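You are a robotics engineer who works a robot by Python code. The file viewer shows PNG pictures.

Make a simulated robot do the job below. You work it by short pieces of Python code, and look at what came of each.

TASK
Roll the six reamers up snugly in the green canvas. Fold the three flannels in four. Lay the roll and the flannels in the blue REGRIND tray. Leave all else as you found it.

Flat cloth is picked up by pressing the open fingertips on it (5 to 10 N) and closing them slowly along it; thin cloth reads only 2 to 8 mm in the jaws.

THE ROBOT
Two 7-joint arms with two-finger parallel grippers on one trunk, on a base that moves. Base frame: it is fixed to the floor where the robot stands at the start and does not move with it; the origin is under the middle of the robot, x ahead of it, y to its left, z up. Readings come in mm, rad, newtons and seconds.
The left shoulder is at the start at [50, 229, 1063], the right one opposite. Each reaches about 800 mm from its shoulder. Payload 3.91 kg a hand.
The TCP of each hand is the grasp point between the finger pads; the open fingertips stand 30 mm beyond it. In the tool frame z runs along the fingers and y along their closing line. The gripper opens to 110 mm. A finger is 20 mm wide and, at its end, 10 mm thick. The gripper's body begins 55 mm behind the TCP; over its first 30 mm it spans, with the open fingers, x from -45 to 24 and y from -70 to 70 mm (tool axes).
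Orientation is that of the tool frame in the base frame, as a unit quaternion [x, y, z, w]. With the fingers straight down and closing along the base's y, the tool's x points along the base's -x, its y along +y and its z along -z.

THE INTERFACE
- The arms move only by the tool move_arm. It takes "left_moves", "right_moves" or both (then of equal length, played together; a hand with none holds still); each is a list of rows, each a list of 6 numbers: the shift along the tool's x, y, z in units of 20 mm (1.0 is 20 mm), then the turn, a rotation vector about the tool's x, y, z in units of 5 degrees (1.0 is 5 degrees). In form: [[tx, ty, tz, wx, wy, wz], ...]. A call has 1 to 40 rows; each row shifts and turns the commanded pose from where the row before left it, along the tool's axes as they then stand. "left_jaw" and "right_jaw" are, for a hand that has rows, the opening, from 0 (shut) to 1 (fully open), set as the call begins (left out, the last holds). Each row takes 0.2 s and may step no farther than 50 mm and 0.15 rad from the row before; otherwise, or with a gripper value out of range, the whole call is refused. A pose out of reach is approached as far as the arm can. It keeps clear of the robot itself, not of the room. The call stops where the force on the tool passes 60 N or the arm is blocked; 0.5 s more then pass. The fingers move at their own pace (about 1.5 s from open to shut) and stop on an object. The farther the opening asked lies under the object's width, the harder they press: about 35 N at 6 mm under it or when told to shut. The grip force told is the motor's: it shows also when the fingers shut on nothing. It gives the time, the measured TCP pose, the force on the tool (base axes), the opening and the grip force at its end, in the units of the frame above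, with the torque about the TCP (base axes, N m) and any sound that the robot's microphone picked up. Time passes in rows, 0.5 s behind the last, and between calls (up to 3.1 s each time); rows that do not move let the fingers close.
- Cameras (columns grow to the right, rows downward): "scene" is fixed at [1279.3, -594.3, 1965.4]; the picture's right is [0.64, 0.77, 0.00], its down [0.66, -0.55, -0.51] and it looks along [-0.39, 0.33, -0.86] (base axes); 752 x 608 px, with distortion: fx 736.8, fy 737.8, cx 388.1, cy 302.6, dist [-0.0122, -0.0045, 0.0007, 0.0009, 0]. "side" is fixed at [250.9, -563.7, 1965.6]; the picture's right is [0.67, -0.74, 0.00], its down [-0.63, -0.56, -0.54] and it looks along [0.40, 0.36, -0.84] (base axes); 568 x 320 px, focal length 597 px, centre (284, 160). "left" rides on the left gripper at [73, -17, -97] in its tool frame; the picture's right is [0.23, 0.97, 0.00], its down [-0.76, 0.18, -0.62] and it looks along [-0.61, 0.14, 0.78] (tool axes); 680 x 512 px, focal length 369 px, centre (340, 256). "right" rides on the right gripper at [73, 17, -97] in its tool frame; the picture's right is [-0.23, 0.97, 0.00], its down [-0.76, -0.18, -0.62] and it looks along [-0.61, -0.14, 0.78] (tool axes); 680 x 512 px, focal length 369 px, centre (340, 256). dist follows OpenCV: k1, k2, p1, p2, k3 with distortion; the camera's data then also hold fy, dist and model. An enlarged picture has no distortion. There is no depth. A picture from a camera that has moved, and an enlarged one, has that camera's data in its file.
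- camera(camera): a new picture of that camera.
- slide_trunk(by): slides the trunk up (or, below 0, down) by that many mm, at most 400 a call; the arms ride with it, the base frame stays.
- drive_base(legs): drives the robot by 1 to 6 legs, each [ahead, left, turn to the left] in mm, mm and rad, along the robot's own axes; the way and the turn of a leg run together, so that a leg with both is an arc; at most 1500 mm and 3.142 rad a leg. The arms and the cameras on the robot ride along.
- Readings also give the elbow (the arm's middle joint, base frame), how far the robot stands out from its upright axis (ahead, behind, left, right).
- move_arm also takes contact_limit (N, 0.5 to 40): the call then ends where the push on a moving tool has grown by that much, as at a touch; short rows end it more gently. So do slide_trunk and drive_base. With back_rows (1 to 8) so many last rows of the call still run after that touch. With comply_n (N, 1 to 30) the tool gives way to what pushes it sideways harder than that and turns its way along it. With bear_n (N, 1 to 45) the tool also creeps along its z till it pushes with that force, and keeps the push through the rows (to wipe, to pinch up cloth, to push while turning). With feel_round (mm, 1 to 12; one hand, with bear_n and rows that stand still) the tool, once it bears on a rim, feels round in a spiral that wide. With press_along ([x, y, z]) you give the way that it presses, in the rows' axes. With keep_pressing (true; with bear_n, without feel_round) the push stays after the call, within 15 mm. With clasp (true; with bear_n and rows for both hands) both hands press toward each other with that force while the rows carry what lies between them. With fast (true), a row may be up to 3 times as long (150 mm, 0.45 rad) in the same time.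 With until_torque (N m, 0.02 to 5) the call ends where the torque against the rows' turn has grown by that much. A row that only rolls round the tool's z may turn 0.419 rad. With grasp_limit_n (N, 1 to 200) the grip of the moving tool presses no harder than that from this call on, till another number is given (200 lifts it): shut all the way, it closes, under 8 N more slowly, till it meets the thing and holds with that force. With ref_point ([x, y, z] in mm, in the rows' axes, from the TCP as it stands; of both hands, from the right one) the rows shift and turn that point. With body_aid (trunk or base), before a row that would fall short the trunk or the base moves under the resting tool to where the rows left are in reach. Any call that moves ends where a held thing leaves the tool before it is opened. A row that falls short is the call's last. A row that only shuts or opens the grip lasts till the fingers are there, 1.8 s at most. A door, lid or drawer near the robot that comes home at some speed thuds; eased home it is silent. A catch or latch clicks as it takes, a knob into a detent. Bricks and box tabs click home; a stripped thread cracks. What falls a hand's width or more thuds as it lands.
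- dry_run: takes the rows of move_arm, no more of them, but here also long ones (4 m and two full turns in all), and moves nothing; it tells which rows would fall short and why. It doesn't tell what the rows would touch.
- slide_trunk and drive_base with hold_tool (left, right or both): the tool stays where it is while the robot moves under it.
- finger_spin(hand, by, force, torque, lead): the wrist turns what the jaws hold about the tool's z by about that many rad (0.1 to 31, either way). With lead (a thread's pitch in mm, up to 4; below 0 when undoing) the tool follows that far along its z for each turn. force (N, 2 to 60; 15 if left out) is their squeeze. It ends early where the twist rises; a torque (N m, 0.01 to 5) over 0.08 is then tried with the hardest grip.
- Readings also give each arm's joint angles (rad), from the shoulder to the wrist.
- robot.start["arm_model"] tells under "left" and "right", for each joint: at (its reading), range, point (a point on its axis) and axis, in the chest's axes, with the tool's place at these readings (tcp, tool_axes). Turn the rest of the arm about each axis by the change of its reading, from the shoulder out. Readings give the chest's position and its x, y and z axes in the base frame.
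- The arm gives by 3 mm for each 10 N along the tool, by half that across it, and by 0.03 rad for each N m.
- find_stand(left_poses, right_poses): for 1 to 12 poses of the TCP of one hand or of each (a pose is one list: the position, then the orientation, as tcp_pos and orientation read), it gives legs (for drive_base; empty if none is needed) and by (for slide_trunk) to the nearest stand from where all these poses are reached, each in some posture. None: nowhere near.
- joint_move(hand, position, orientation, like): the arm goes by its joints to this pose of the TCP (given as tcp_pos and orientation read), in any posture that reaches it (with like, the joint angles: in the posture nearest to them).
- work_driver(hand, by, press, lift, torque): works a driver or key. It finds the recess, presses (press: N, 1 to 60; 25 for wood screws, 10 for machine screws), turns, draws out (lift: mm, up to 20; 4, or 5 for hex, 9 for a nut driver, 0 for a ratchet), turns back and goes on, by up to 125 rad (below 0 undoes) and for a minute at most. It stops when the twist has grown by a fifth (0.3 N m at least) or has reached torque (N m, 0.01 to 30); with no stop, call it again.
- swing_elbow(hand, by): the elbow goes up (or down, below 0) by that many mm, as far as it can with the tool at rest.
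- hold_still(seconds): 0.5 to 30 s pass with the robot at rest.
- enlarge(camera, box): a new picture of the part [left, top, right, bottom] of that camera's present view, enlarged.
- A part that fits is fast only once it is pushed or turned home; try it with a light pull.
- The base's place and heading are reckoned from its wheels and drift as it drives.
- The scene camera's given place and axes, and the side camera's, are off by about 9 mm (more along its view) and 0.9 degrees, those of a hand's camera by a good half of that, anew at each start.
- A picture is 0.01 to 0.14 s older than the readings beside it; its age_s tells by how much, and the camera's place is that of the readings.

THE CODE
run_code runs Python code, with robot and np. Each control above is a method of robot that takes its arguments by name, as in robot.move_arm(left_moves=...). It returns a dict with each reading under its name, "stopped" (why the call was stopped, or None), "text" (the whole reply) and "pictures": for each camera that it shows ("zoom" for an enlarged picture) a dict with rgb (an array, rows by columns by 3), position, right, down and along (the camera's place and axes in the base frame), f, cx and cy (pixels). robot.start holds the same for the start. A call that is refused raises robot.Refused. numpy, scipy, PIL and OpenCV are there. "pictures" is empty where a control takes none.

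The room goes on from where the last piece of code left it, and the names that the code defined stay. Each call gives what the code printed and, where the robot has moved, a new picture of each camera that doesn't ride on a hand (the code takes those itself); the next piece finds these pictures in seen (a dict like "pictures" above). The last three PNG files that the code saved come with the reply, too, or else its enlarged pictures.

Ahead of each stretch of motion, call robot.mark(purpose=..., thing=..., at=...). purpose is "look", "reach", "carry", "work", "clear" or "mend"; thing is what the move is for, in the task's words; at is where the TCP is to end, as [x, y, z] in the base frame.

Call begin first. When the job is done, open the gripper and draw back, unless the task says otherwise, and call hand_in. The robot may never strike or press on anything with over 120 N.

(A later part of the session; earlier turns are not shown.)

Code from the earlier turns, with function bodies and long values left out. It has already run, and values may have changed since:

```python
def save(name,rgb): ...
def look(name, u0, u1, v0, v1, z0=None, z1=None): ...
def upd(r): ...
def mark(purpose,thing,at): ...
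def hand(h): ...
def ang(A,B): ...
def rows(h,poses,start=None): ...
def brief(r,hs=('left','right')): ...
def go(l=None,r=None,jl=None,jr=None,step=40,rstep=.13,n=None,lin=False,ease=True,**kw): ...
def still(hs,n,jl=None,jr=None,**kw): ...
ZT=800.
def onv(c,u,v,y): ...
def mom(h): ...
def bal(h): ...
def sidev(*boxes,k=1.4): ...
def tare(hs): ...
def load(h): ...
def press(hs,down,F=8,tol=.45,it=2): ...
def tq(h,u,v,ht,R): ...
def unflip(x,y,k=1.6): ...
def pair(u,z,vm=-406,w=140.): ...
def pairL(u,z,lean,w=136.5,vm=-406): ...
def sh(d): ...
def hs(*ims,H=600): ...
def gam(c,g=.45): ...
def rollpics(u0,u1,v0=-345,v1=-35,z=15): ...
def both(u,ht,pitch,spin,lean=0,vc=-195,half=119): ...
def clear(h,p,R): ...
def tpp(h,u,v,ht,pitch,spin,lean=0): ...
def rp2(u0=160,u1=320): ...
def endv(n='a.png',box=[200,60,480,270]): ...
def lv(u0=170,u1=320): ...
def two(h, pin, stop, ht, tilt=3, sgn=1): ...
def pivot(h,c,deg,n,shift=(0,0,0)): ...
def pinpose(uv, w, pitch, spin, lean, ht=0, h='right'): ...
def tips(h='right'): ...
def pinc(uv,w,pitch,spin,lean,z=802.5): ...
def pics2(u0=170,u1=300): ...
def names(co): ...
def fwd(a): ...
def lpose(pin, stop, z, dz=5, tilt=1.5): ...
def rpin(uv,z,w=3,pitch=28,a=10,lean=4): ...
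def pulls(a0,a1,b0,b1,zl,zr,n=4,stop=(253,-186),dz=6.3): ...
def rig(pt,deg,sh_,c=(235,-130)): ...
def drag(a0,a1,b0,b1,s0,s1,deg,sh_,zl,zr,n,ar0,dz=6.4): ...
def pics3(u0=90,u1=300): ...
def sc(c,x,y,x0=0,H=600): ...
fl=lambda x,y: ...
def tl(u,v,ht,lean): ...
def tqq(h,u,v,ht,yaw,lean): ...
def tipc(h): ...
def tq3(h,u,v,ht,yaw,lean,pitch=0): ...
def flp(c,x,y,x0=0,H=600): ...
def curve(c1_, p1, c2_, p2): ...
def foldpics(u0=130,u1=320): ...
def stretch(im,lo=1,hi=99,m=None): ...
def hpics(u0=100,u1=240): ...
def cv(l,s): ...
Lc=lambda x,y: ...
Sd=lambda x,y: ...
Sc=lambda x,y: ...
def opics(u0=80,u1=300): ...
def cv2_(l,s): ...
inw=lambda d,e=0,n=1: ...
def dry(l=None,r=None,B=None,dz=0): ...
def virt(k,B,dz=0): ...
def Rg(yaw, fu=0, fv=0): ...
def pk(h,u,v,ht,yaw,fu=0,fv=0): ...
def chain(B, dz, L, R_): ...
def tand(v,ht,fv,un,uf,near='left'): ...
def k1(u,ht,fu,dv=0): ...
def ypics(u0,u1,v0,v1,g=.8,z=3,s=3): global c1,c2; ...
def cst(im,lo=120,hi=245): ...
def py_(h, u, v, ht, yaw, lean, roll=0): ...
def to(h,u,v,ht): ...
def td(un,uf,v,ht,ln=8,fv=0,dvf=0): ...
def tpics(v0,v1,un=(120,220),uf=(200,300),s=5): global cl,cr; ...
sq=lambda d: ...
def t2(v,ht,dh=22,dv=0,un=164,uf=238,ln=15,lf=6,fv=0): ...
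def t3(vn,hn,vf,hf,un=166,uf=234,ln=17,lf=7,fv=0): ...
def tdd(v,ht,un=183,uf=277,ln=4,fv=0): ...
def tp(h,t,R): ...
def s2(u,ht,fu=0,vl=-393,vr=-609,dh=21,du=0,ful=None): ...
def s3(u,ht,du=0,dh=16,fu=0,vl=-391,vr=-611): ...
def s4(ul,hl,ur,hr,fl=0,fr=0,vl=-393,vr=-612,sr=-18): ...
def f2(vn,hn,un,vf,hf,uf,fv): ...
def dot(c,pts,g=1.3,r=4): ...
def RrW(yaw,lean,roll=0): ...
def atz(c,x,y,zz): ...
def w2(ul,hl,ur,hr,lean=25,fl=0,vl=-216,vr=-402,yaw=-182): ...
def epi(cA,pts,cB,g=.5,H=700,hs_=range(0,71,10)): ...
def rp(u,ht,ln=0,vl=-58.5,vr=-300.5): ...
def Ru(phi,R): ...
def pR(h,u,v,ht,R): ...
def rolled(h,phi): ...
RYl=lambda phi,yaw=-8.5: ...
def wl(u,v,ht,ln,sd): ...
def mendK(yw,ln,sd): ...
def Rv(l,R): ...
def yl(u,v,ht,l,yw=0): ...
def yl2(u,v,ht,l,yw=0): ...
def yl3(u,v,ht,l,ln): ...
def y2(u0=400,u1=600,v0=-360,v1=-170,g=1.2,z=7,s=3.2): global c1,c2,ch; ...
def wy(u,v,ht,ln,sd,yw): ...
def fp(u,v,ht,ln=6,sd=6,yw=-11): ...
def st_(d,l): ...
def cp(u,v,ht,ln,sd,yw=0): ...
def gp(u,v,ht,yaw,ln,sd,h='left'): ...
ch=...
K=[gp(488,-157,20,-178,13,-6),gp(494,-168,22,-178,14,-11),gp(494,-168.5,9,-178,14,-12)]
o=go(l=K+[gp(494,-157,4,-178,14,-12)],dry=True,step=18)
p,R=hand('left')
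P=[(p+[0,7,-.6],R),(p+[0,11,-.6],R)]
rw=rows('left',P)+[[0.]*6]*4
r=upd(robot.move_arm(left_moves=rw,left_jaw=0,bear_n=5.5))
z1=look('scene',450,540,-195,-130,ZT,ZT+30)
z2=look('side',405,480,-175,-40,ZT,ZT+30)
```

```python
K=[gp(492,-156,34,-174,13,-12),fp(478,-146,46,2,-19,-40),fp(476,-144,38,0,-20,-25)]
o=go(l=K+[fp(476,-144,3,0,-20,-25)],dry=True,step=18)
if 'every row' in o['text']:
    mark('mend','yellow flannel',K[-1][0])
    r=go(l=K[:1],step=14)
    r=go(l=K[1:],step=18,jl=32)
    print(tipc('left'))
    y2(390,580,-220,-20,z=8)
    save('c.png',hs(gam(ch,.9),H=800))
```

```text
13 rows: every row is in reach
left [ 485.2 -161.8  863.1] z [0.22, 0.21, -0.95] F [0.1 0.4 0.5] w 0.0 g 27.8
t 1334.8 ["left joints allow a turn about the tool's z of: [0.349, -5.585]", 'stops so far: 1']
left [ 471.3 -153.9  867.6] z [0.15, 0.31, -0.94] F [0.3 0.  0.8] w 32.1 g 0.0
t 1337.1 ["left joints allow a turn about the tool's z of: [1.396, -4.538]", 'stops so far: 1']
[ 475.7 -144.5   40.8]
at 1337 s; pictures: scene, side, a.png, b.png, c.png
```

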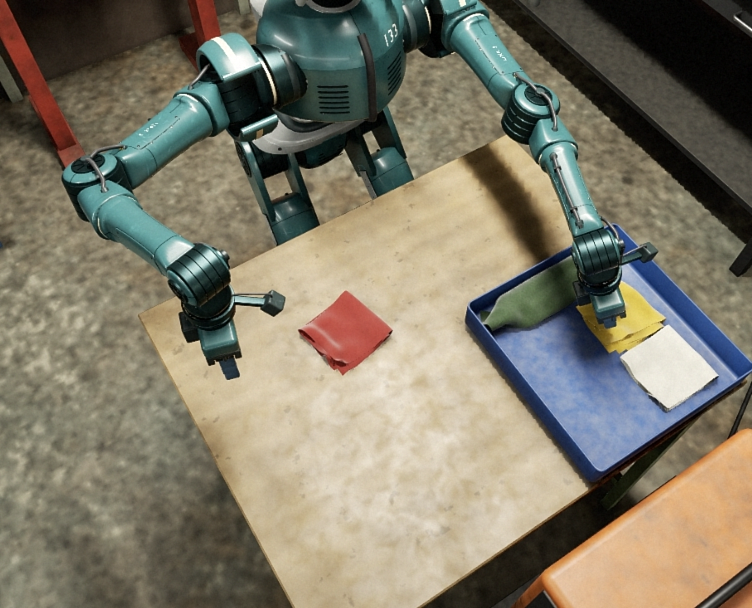

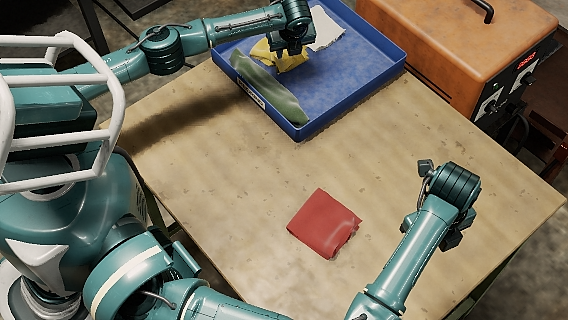

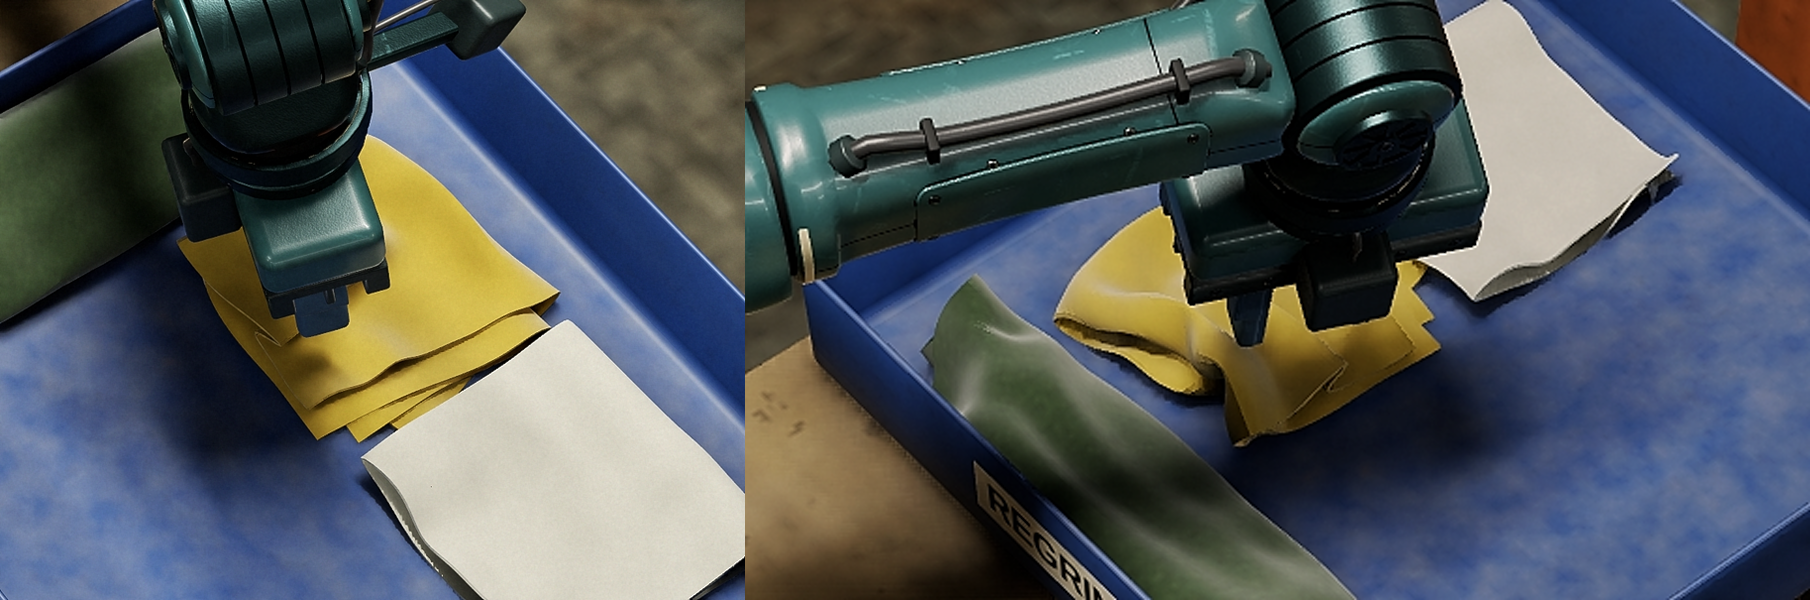

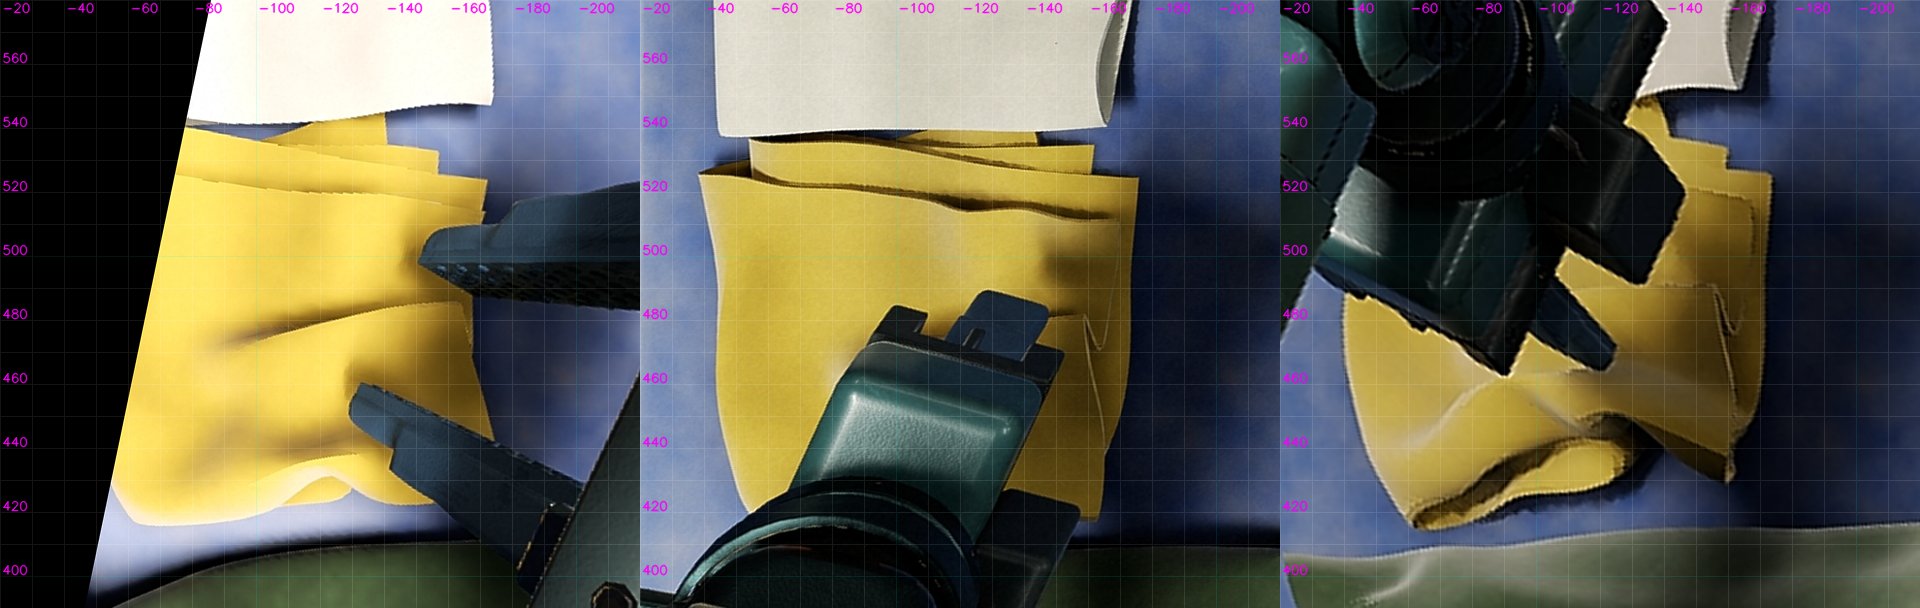

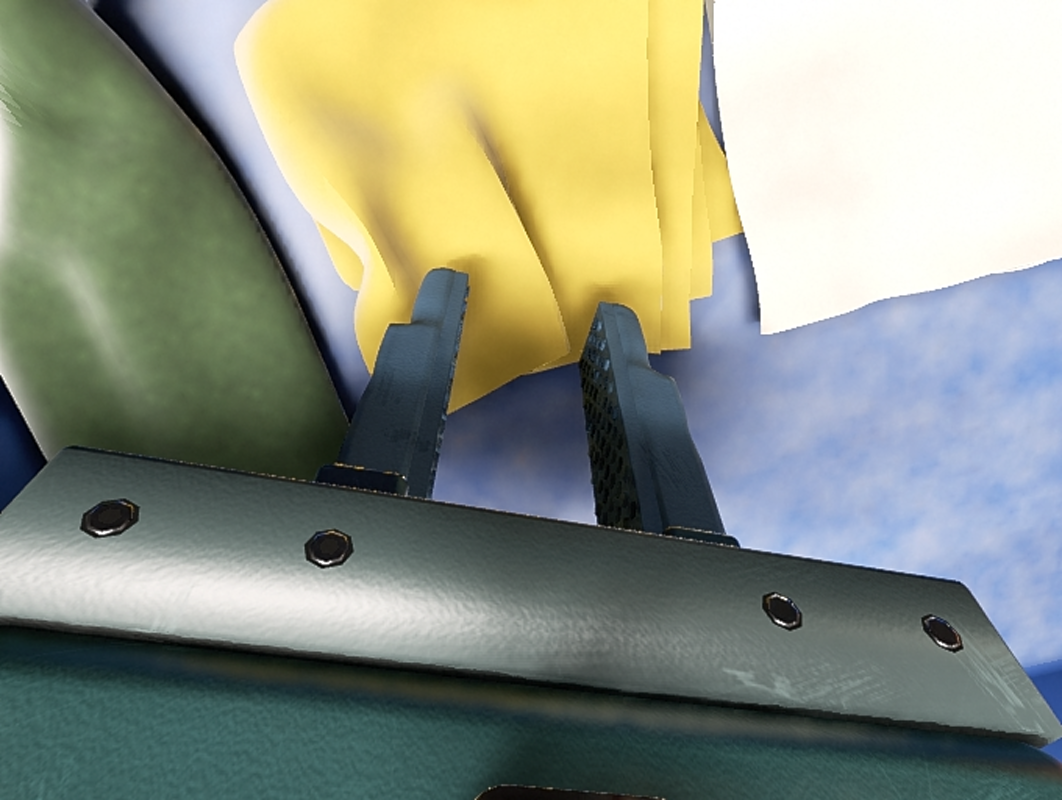

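```python
k=fp(478.5,-142.5,9,0,-20,-23)
o=go(l=[k,fp(480,-141,3,0,-20,-23)],dry=True,step=18)
if 'every row' in o['text']:
    mark('mend','yellow flannel',k[0])
    tare(['left'])
    r=go(l=[k],step=14)
    r=still(['left'],5,bear_n=5.5)
    print(tipc('left'),load('left'))
    y2(390,580,-220,-20,z=8)
    save('c.png',hs(gam(ch,.9),H=800))
```

```text
3 rows: left hand would fall short: row 2, 3 (row 2: the arm is stretched; short by 5.0 mm and 0.0 rad; no clear posture reaches the last pose from here; it does with the base 100.0 mm ahead and 0.0 to the left; it does with the tool turned by [0.157, -0.489, -0.122] rad about the base axes; with body_aid the robot looks for a place from which the rows are in reach)
at 1337 s; pictures: scene, side
```

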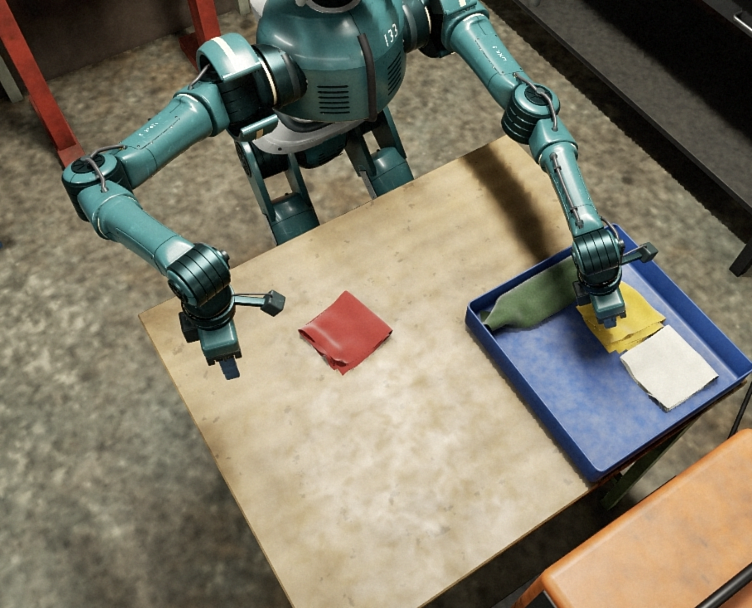

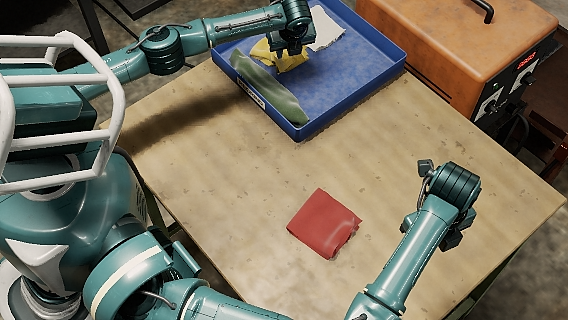

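```python
k=fp(478.5,-142.5,9,.6,-24,-26)
o=go(l=[k,fp(481,-140,3,.6,-24,-26)],dry=True,step=18)
if 'every row' in o['text']:
    mark('mend','yellow flannel',k[0])
    tare(['left'])
    r=go(l=[k],step=14)
    r=still(['left'],5,bear_n=5.5)
    print(tipc('left'),load('left'))
    y2(390,580,-220,-20,z=8)
    save('c.png',hs(gam(ch,.9),H=800))
```

```text
3 rows: every row is in reach
left [ 472.8 -153.4  839.1] z [0.19, 0.36, -0.91] F [-0.1  0.1  2.4] w 32.1 g 0.0
t 1338.1 ["left joints allow a turn about the tool's z of: [1.396, -4.538]", 'stops so far: 1']
left [ 473.2 -153.   838.3] z [0.19, 0.36, -0.91] F [-0.3  0.2  5.6] w 32.1 g 0.1
t 1339.3 ["left joints allow a turn about the tool's z of: [1.396, -4.538]", 'stops so far: 1']
[ 478.8 -142.1   12.3] (np.float64(0.00692863503303652), np.float64(4.413642120790055))
at 1339 s; pictures: scene, side, a.png, b.png, c.png
```

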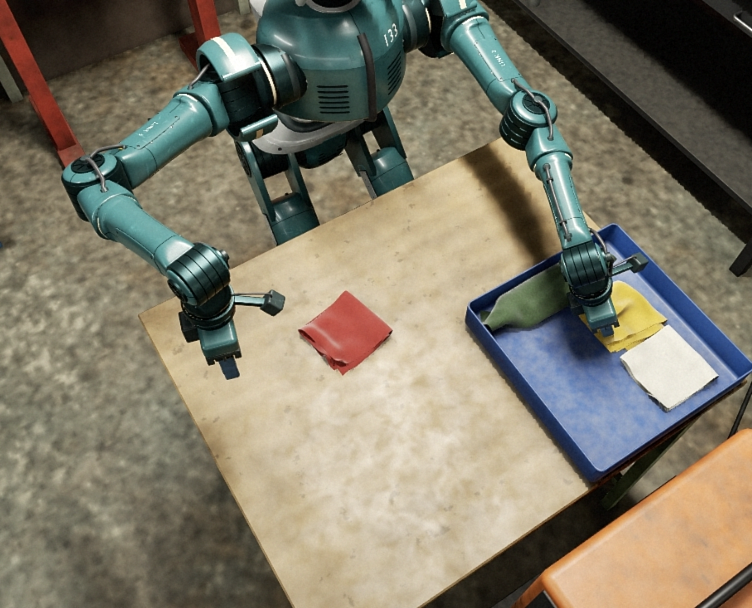

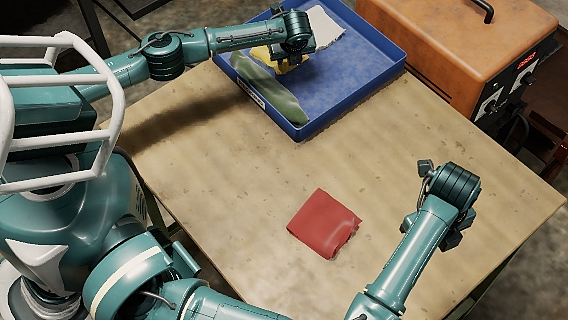

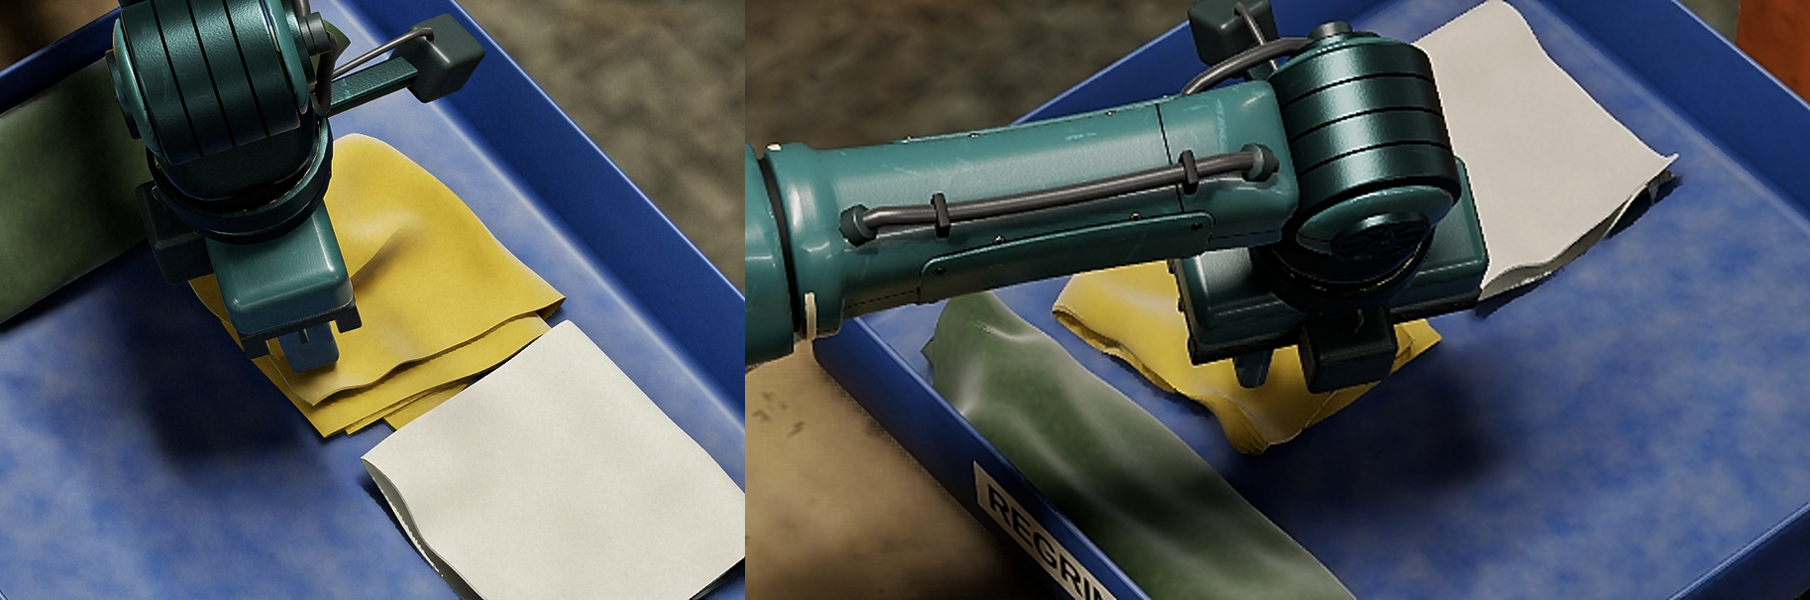

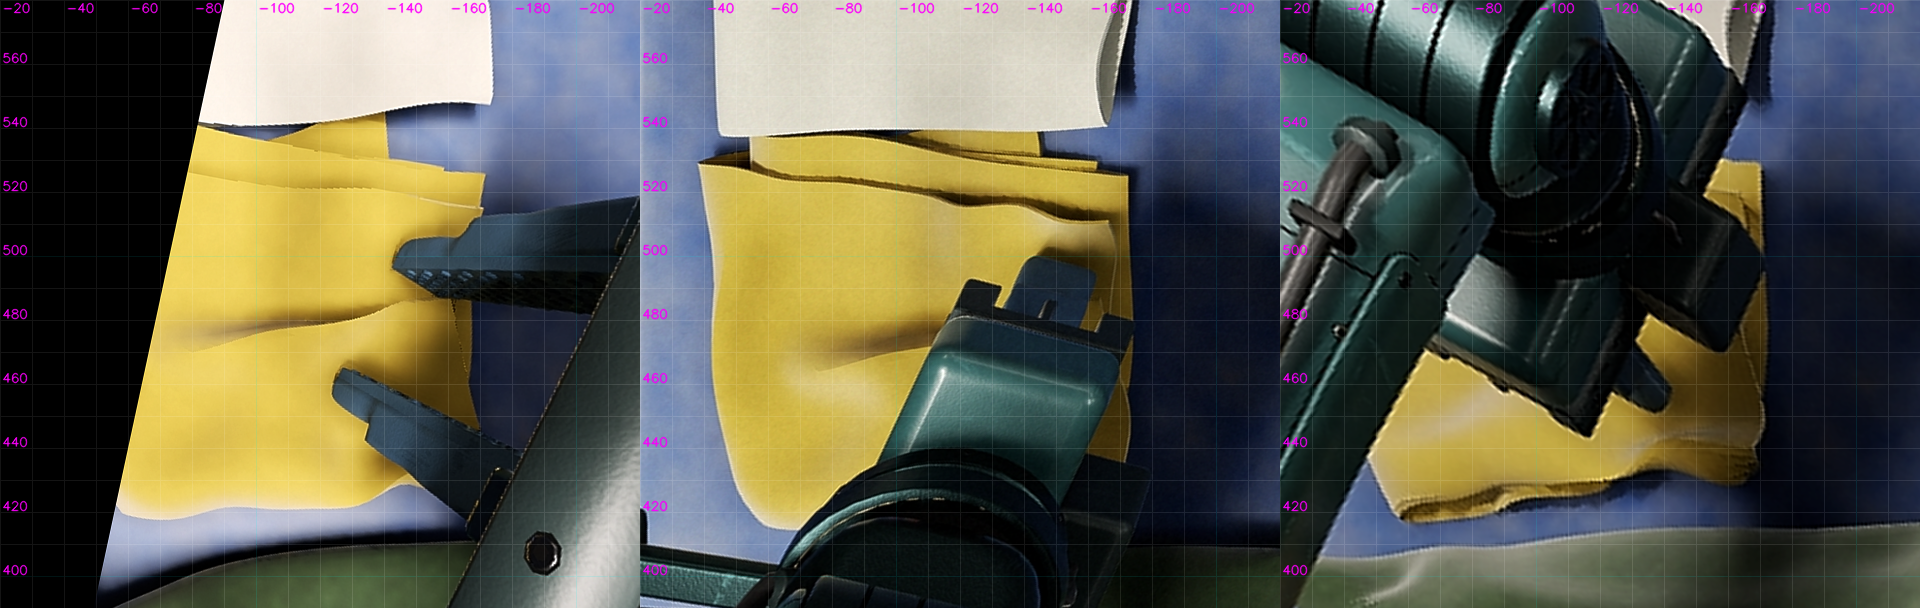

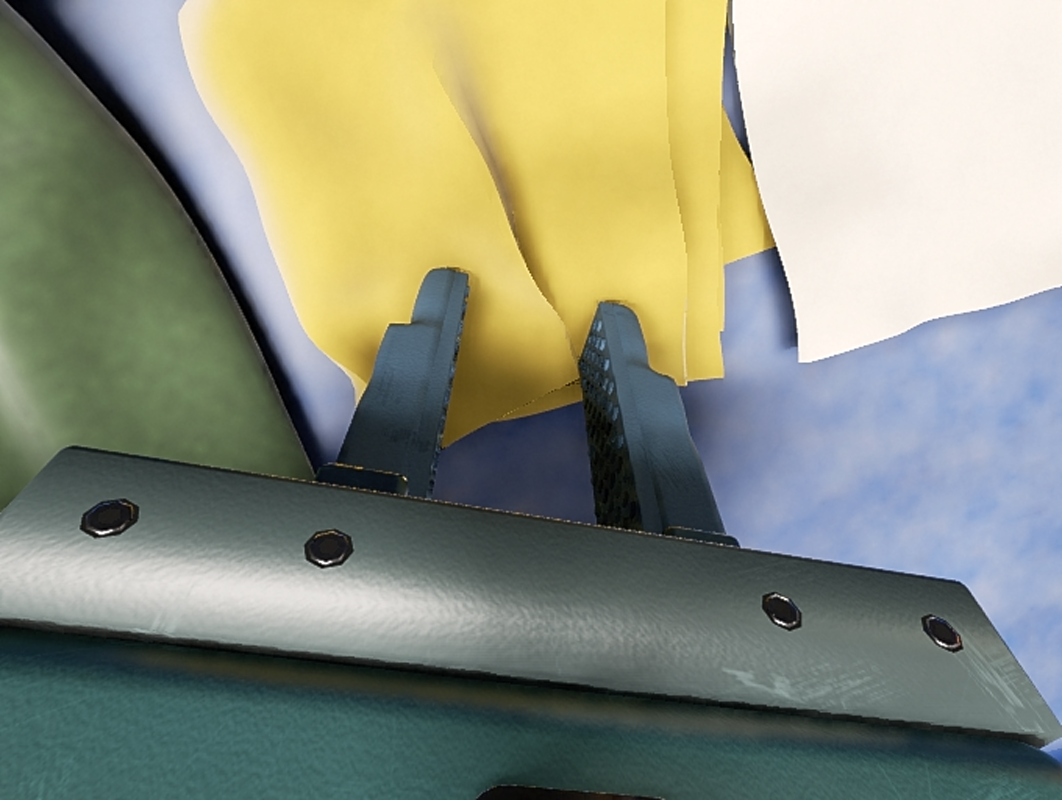

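```python
k1=fp(478,-146,26,.6,-20,-24);k2=fp(468,-150,36,4,0,0);k3=fp(474,-148,24,1,18,25);k4=fp(474,-148,11,1,18,25)
o=go(l=[k1,k2,k3,k4,fp(474,-148,6,1,18,25),fp(485,-143,6,1,18,25)],dry=True,step=18)
print(k4[1].round(2))
```

```text
13 rows: every row is in reach
[[-0.4  0.9  0.1]
 [ 0.9  0.4 -0.3]
 [-0.3  0.  -0.9]]
at 1339 s; pictures: scene, side
```

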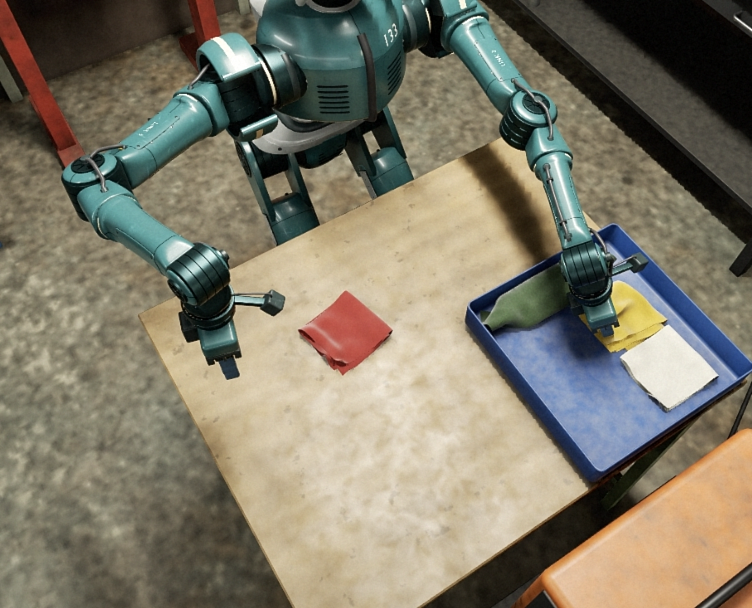

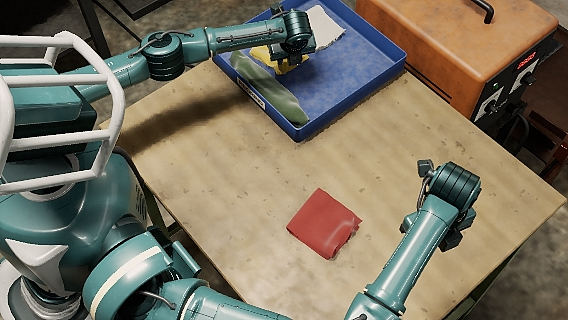

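```python
mark('mend','yellow flannel',k4[0])
r=go(l=[k1],step=14)
r=go(l=[k2,k3],step=18,jl=37)
tare(['left'])
r=go(l=[k4],step=10)
r=still(['left'],4,bear_n=3.5)
print(tipc('left'),load('left'))
y2(390,580,-220,-20,z=8)
save('c.png',hs(gam(ch,.9),H=800))
```

```text
left [ 474.2 -155.3  852.7] z [0.15, 0.31, -0.94] F [0.1 0.9 0.5] w 32.1 g 0.0
t 1340.2 ["left joints allow a turn about the tool's z of: [1.222, -4.712]", 'stops so far: 1']
left [ 469.3 -139.8  854.8] z [0.15, -0.27, -0.95] F [-0.2  0.4  0.9] w 36.9 g 0.1
t 1342.5 ["left joints allow a turn about the tool's z of: [2.094, -3.84]", 'stops so far: 1']
left [ 469.4 -140.3  840.5] z [0.14, -0.27, -0.95] F [0.1 0.7 1. ] w 36.9 g 0.1
t 1343.3 ["left joints allow a turn about the tool's z of: [2.094, -3.84]", 'stops so far: 1']
left [ 470.4 -140.1  838.8] z [0.14, -0.27, -0.95] F [-0.   0.3  1.2] w 36.9 g 0.1
t 1344.4 ["left joints allow a turn about the tool's z of: [2.094, -3.84]", 'stops so far: 1']
[ 474.5 -148.3   11.7] (np.float64(0.03727092281305051), np.float64(0.23392569869957058))
at 1344 s; pictures: scene, side, a.png, b.png, c.png
```

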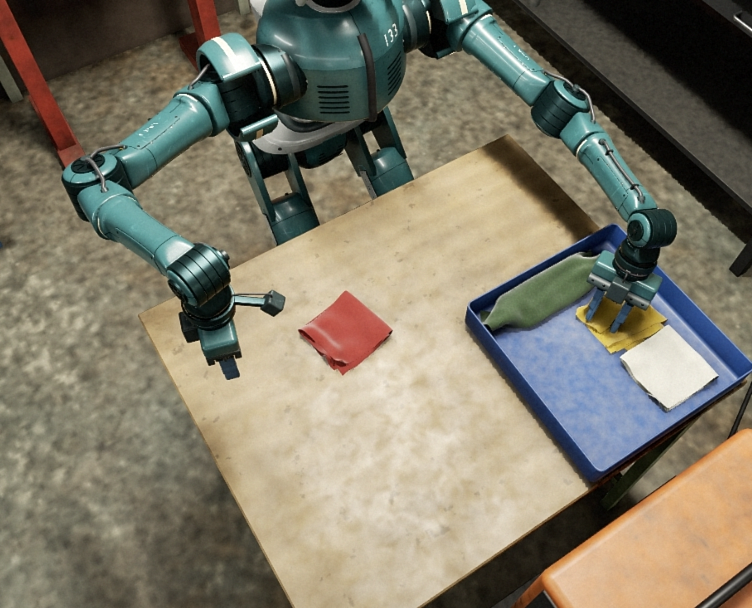

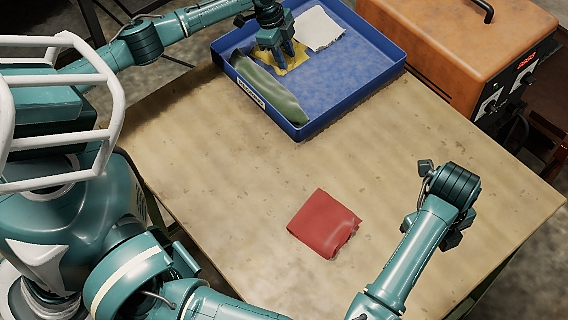

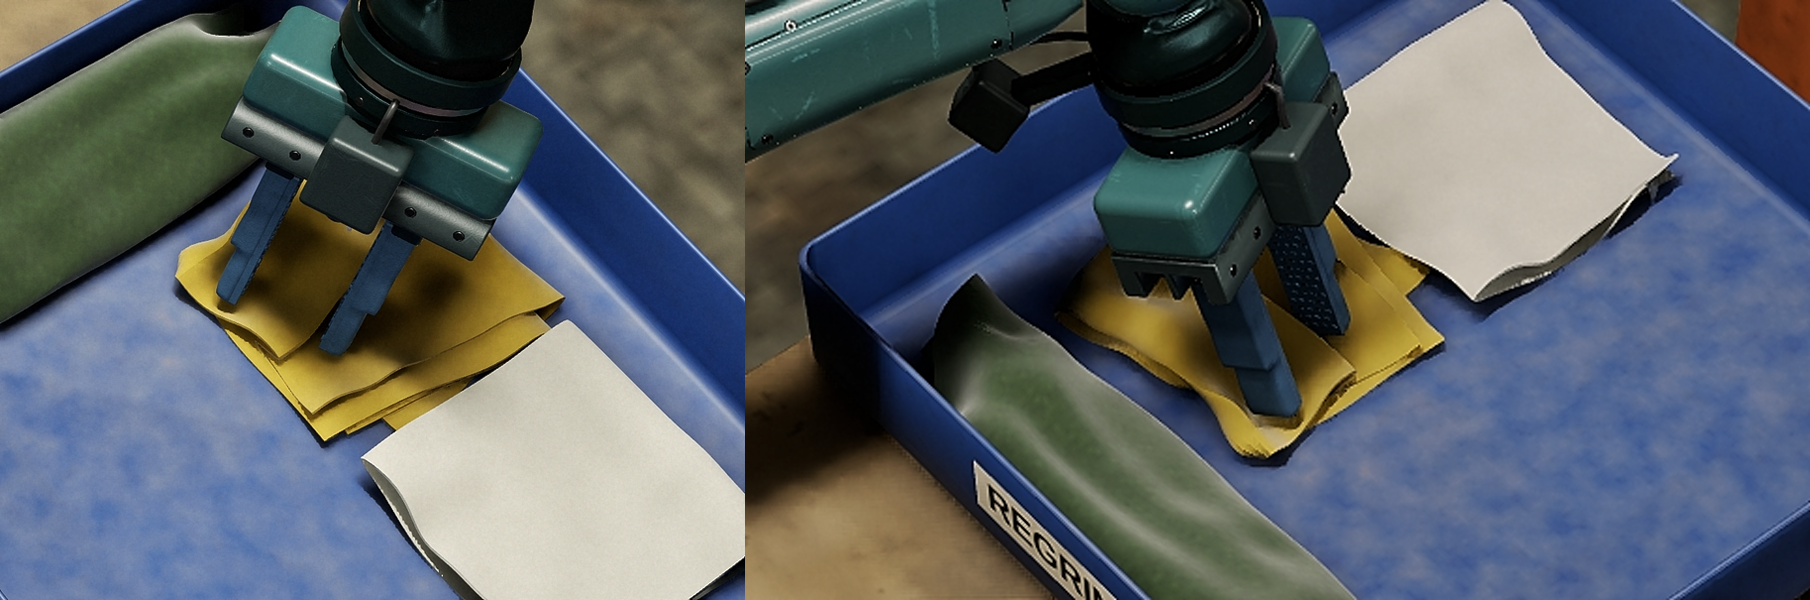

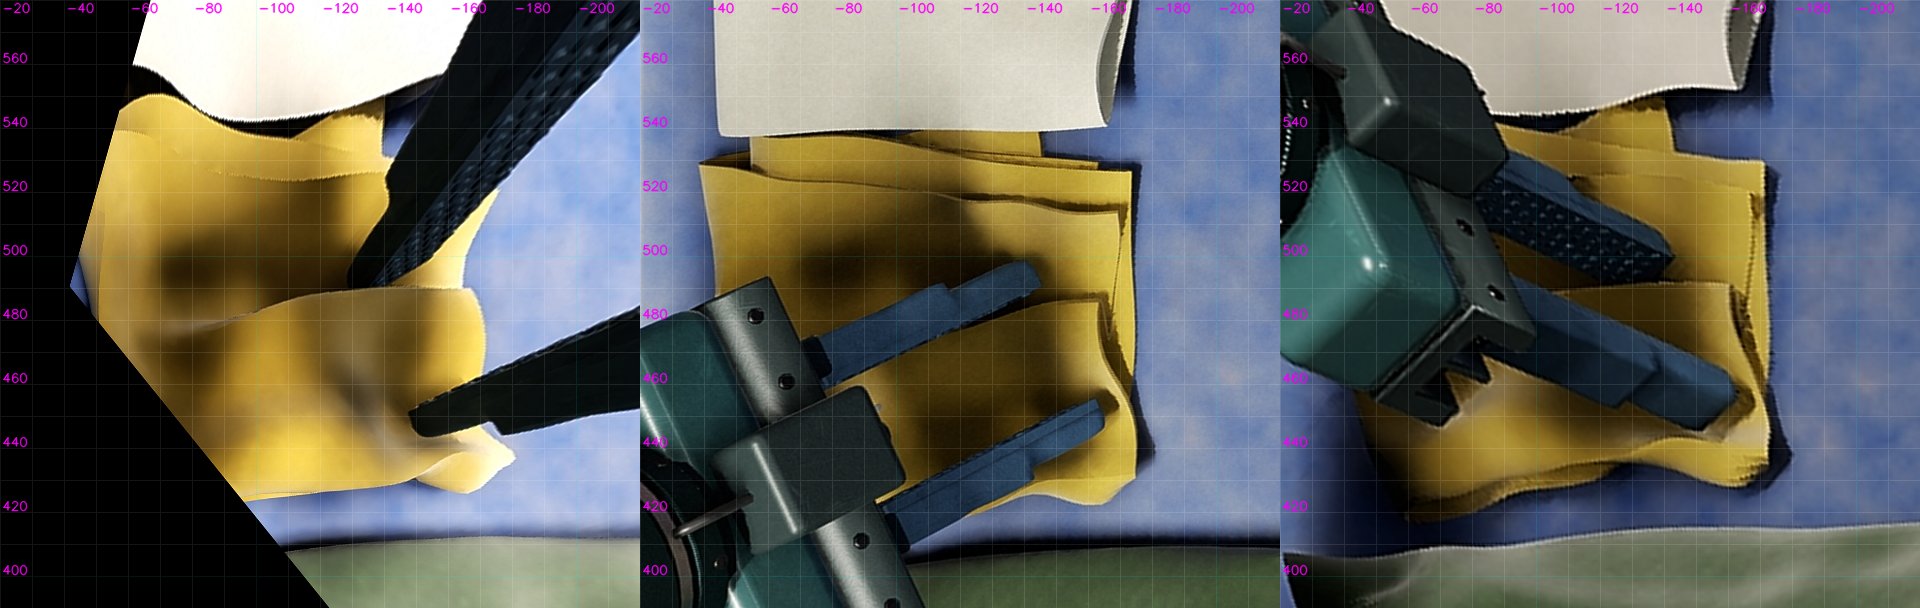

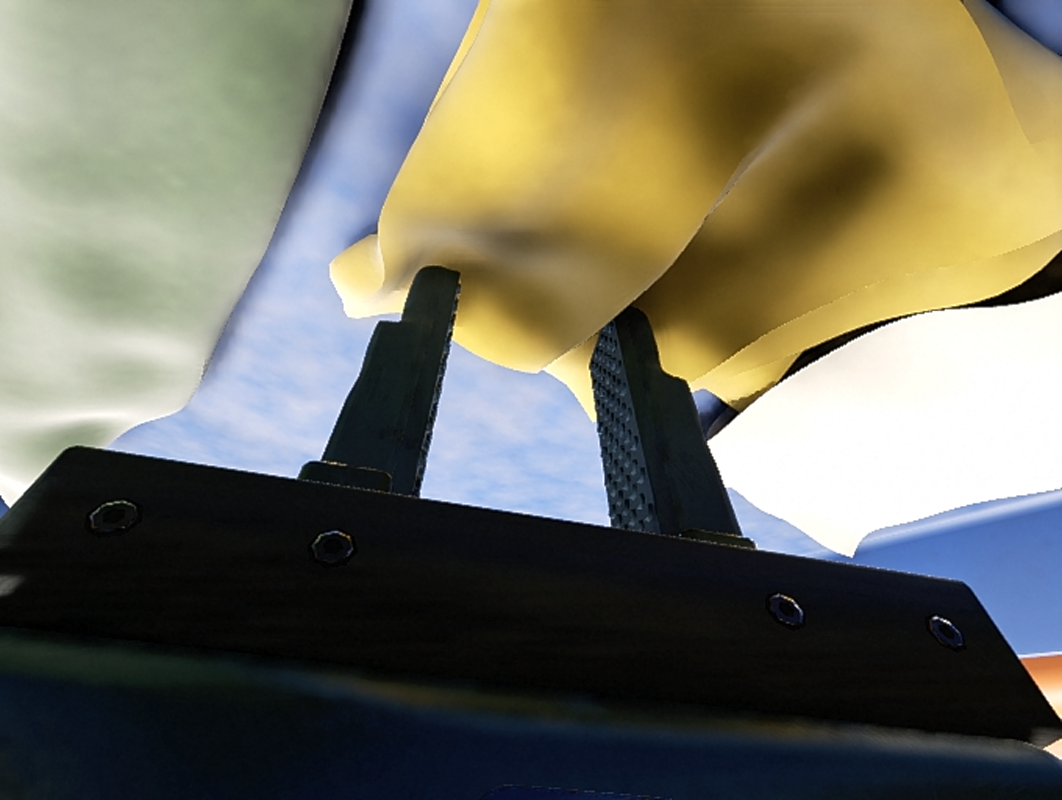

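```python
r=still(['left'],4,bear_n=4)
print(tipc('left'),load('left'))
```

```text
left [ 470.3 -139.9  837.7] z [0.14, -0.27, -0.95] F [-0.3  0.6  3.2] w 36.9 g 0.0
t 1345.4 ["left joints allow a turn about the tool's z of: [2.094, -3.84]", 'stops so far: 1']
[ 474.4 -148.1   10.6] (np.float64(0.02602173010044482), np.float64(2.2449360183733744))
at 1345 s; pictures: scene, side
```

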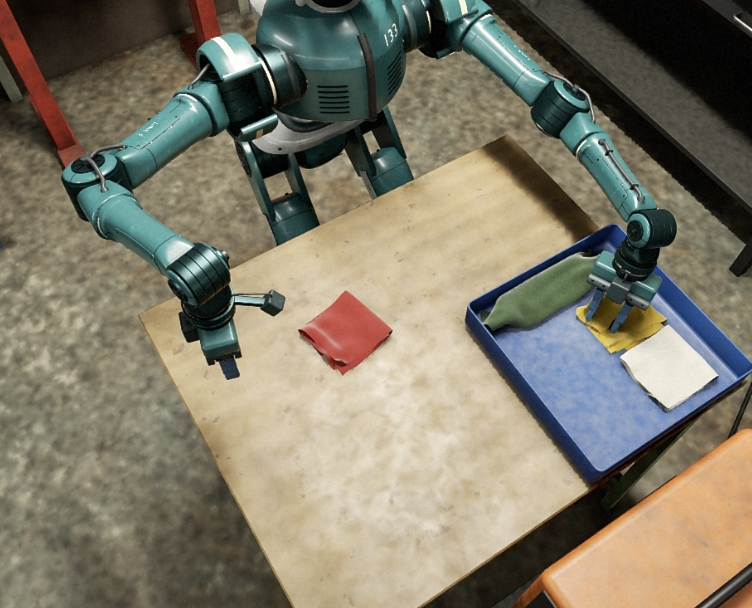

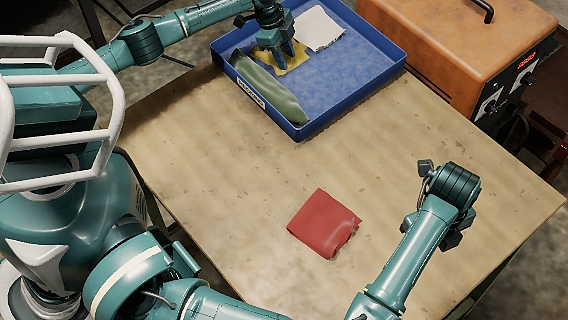

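```python
r=upd(robot.move_arm(left_moves=[[0,.22,0,0,0,0],[0,.08,0,0,0,0]]+[[0.]*6]*2,left_jaw=57/110,bear_n=4));brief(r,['left']);print(load('left'),tipc('left'))
y2(390,580,-220,-20,z=8)
```

```text
left [ 475.6 -138.6  837.3] z [0.14, -0.28, -0.95] F [-0.8  0.3  3.2] w 56.7 g 0.1
t 1346.4 ["left joints allow a turn about the tool's z of: [1.92, -4.014]", 'stops so far: 1']
(np.float64(-0.02256321040151625), np.float64(2.2531288418212836)) [ 479.8 -146.9   10.2]
at 1346 s; pictures: scene, side, a.png, b.png
```

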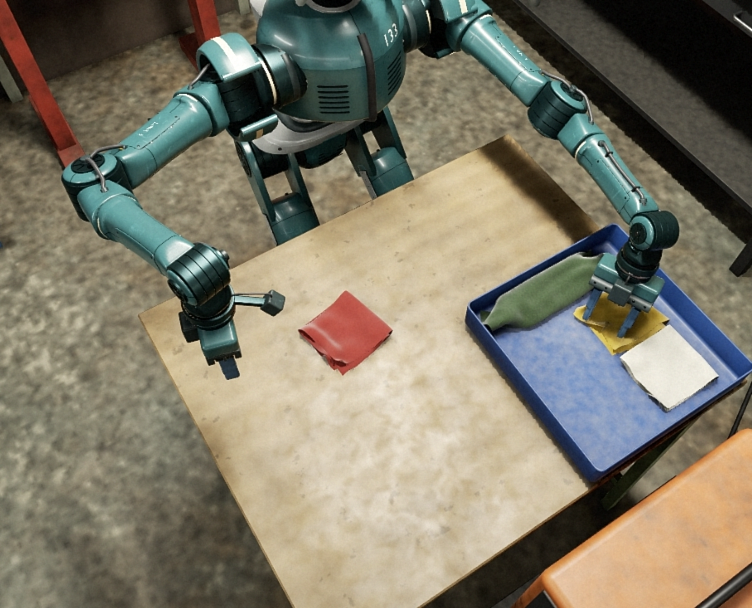

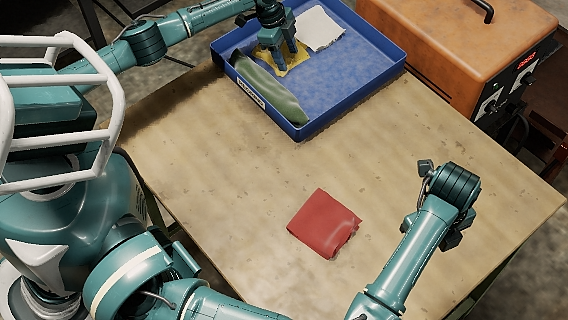

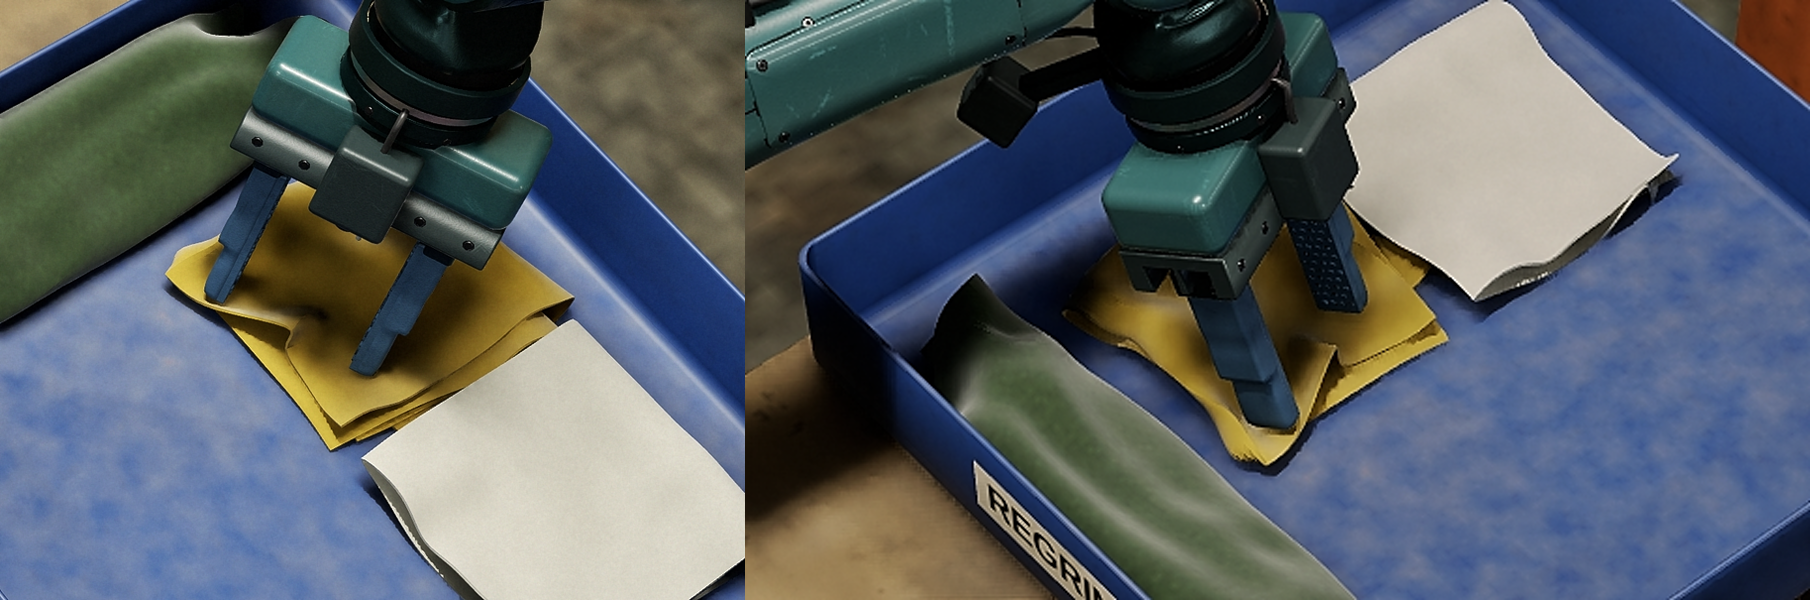

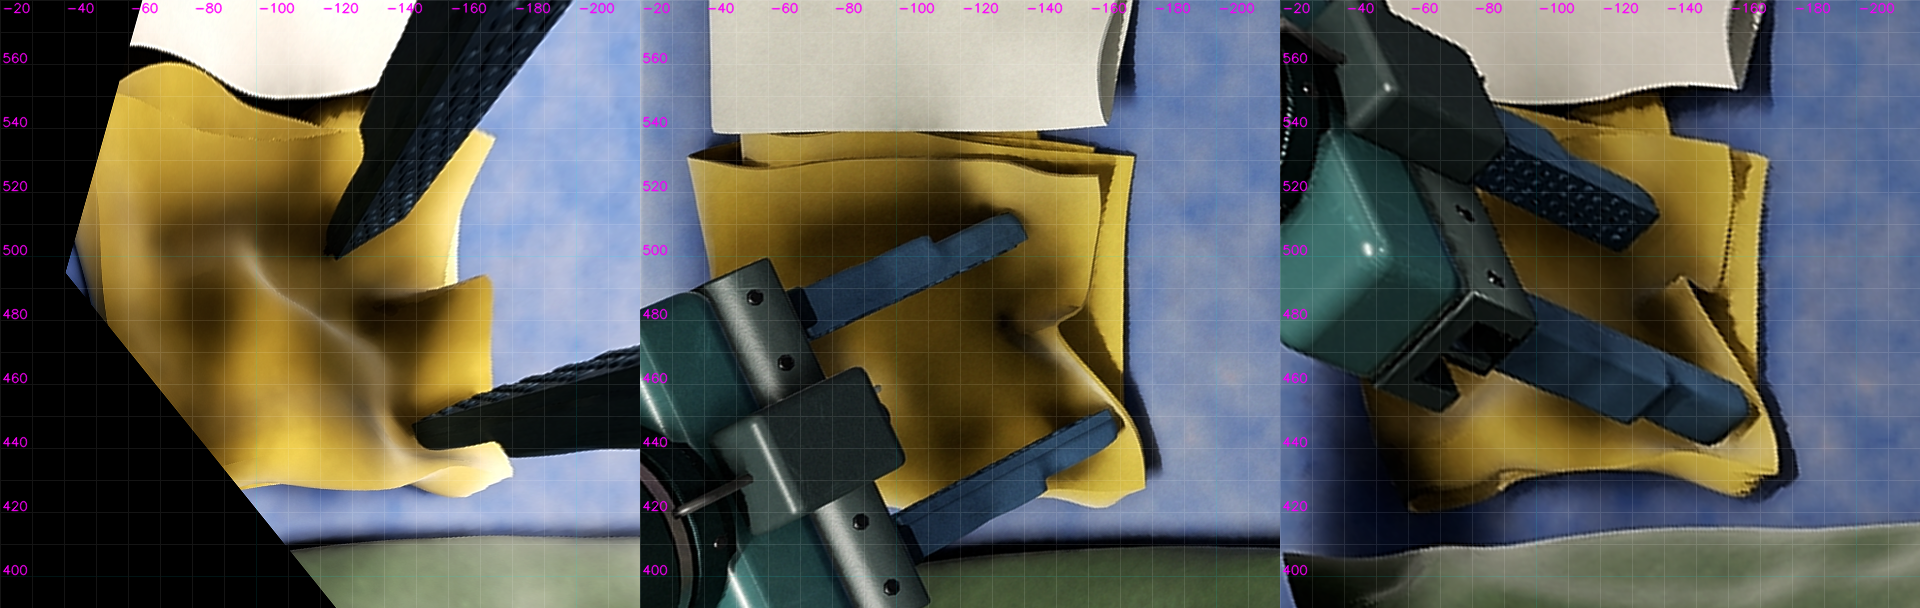

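```python
r=upd(robot.move_arm(left_moves=[[0,-.1,0,0,0,0],[0,-.08,0,0,0,0]]+[[0.]*6]*2,left_jaw=68/110,bear_n=3.5));brief(r,['left']);print(load('left'),tipc('left'))
y2(390,580,-220,-20,z=8)
```

```text
left [ 472.8 -139.5  837.2] z [0.14, -0.28, -0.95] F [0.1 0.1 3.1] w 67.5 g 0.1
t 1347.5 ["left joints allow a turn about the tool's z of: [2.094, -4.014]", 'stops so far: 1']
(np.float64(0.0030253638956524243), np.float64(1.9710714033043368)) [ 477.1 -147.8   10.1]
at 1347 s; pictures: scene, side, a.png, b.png
```

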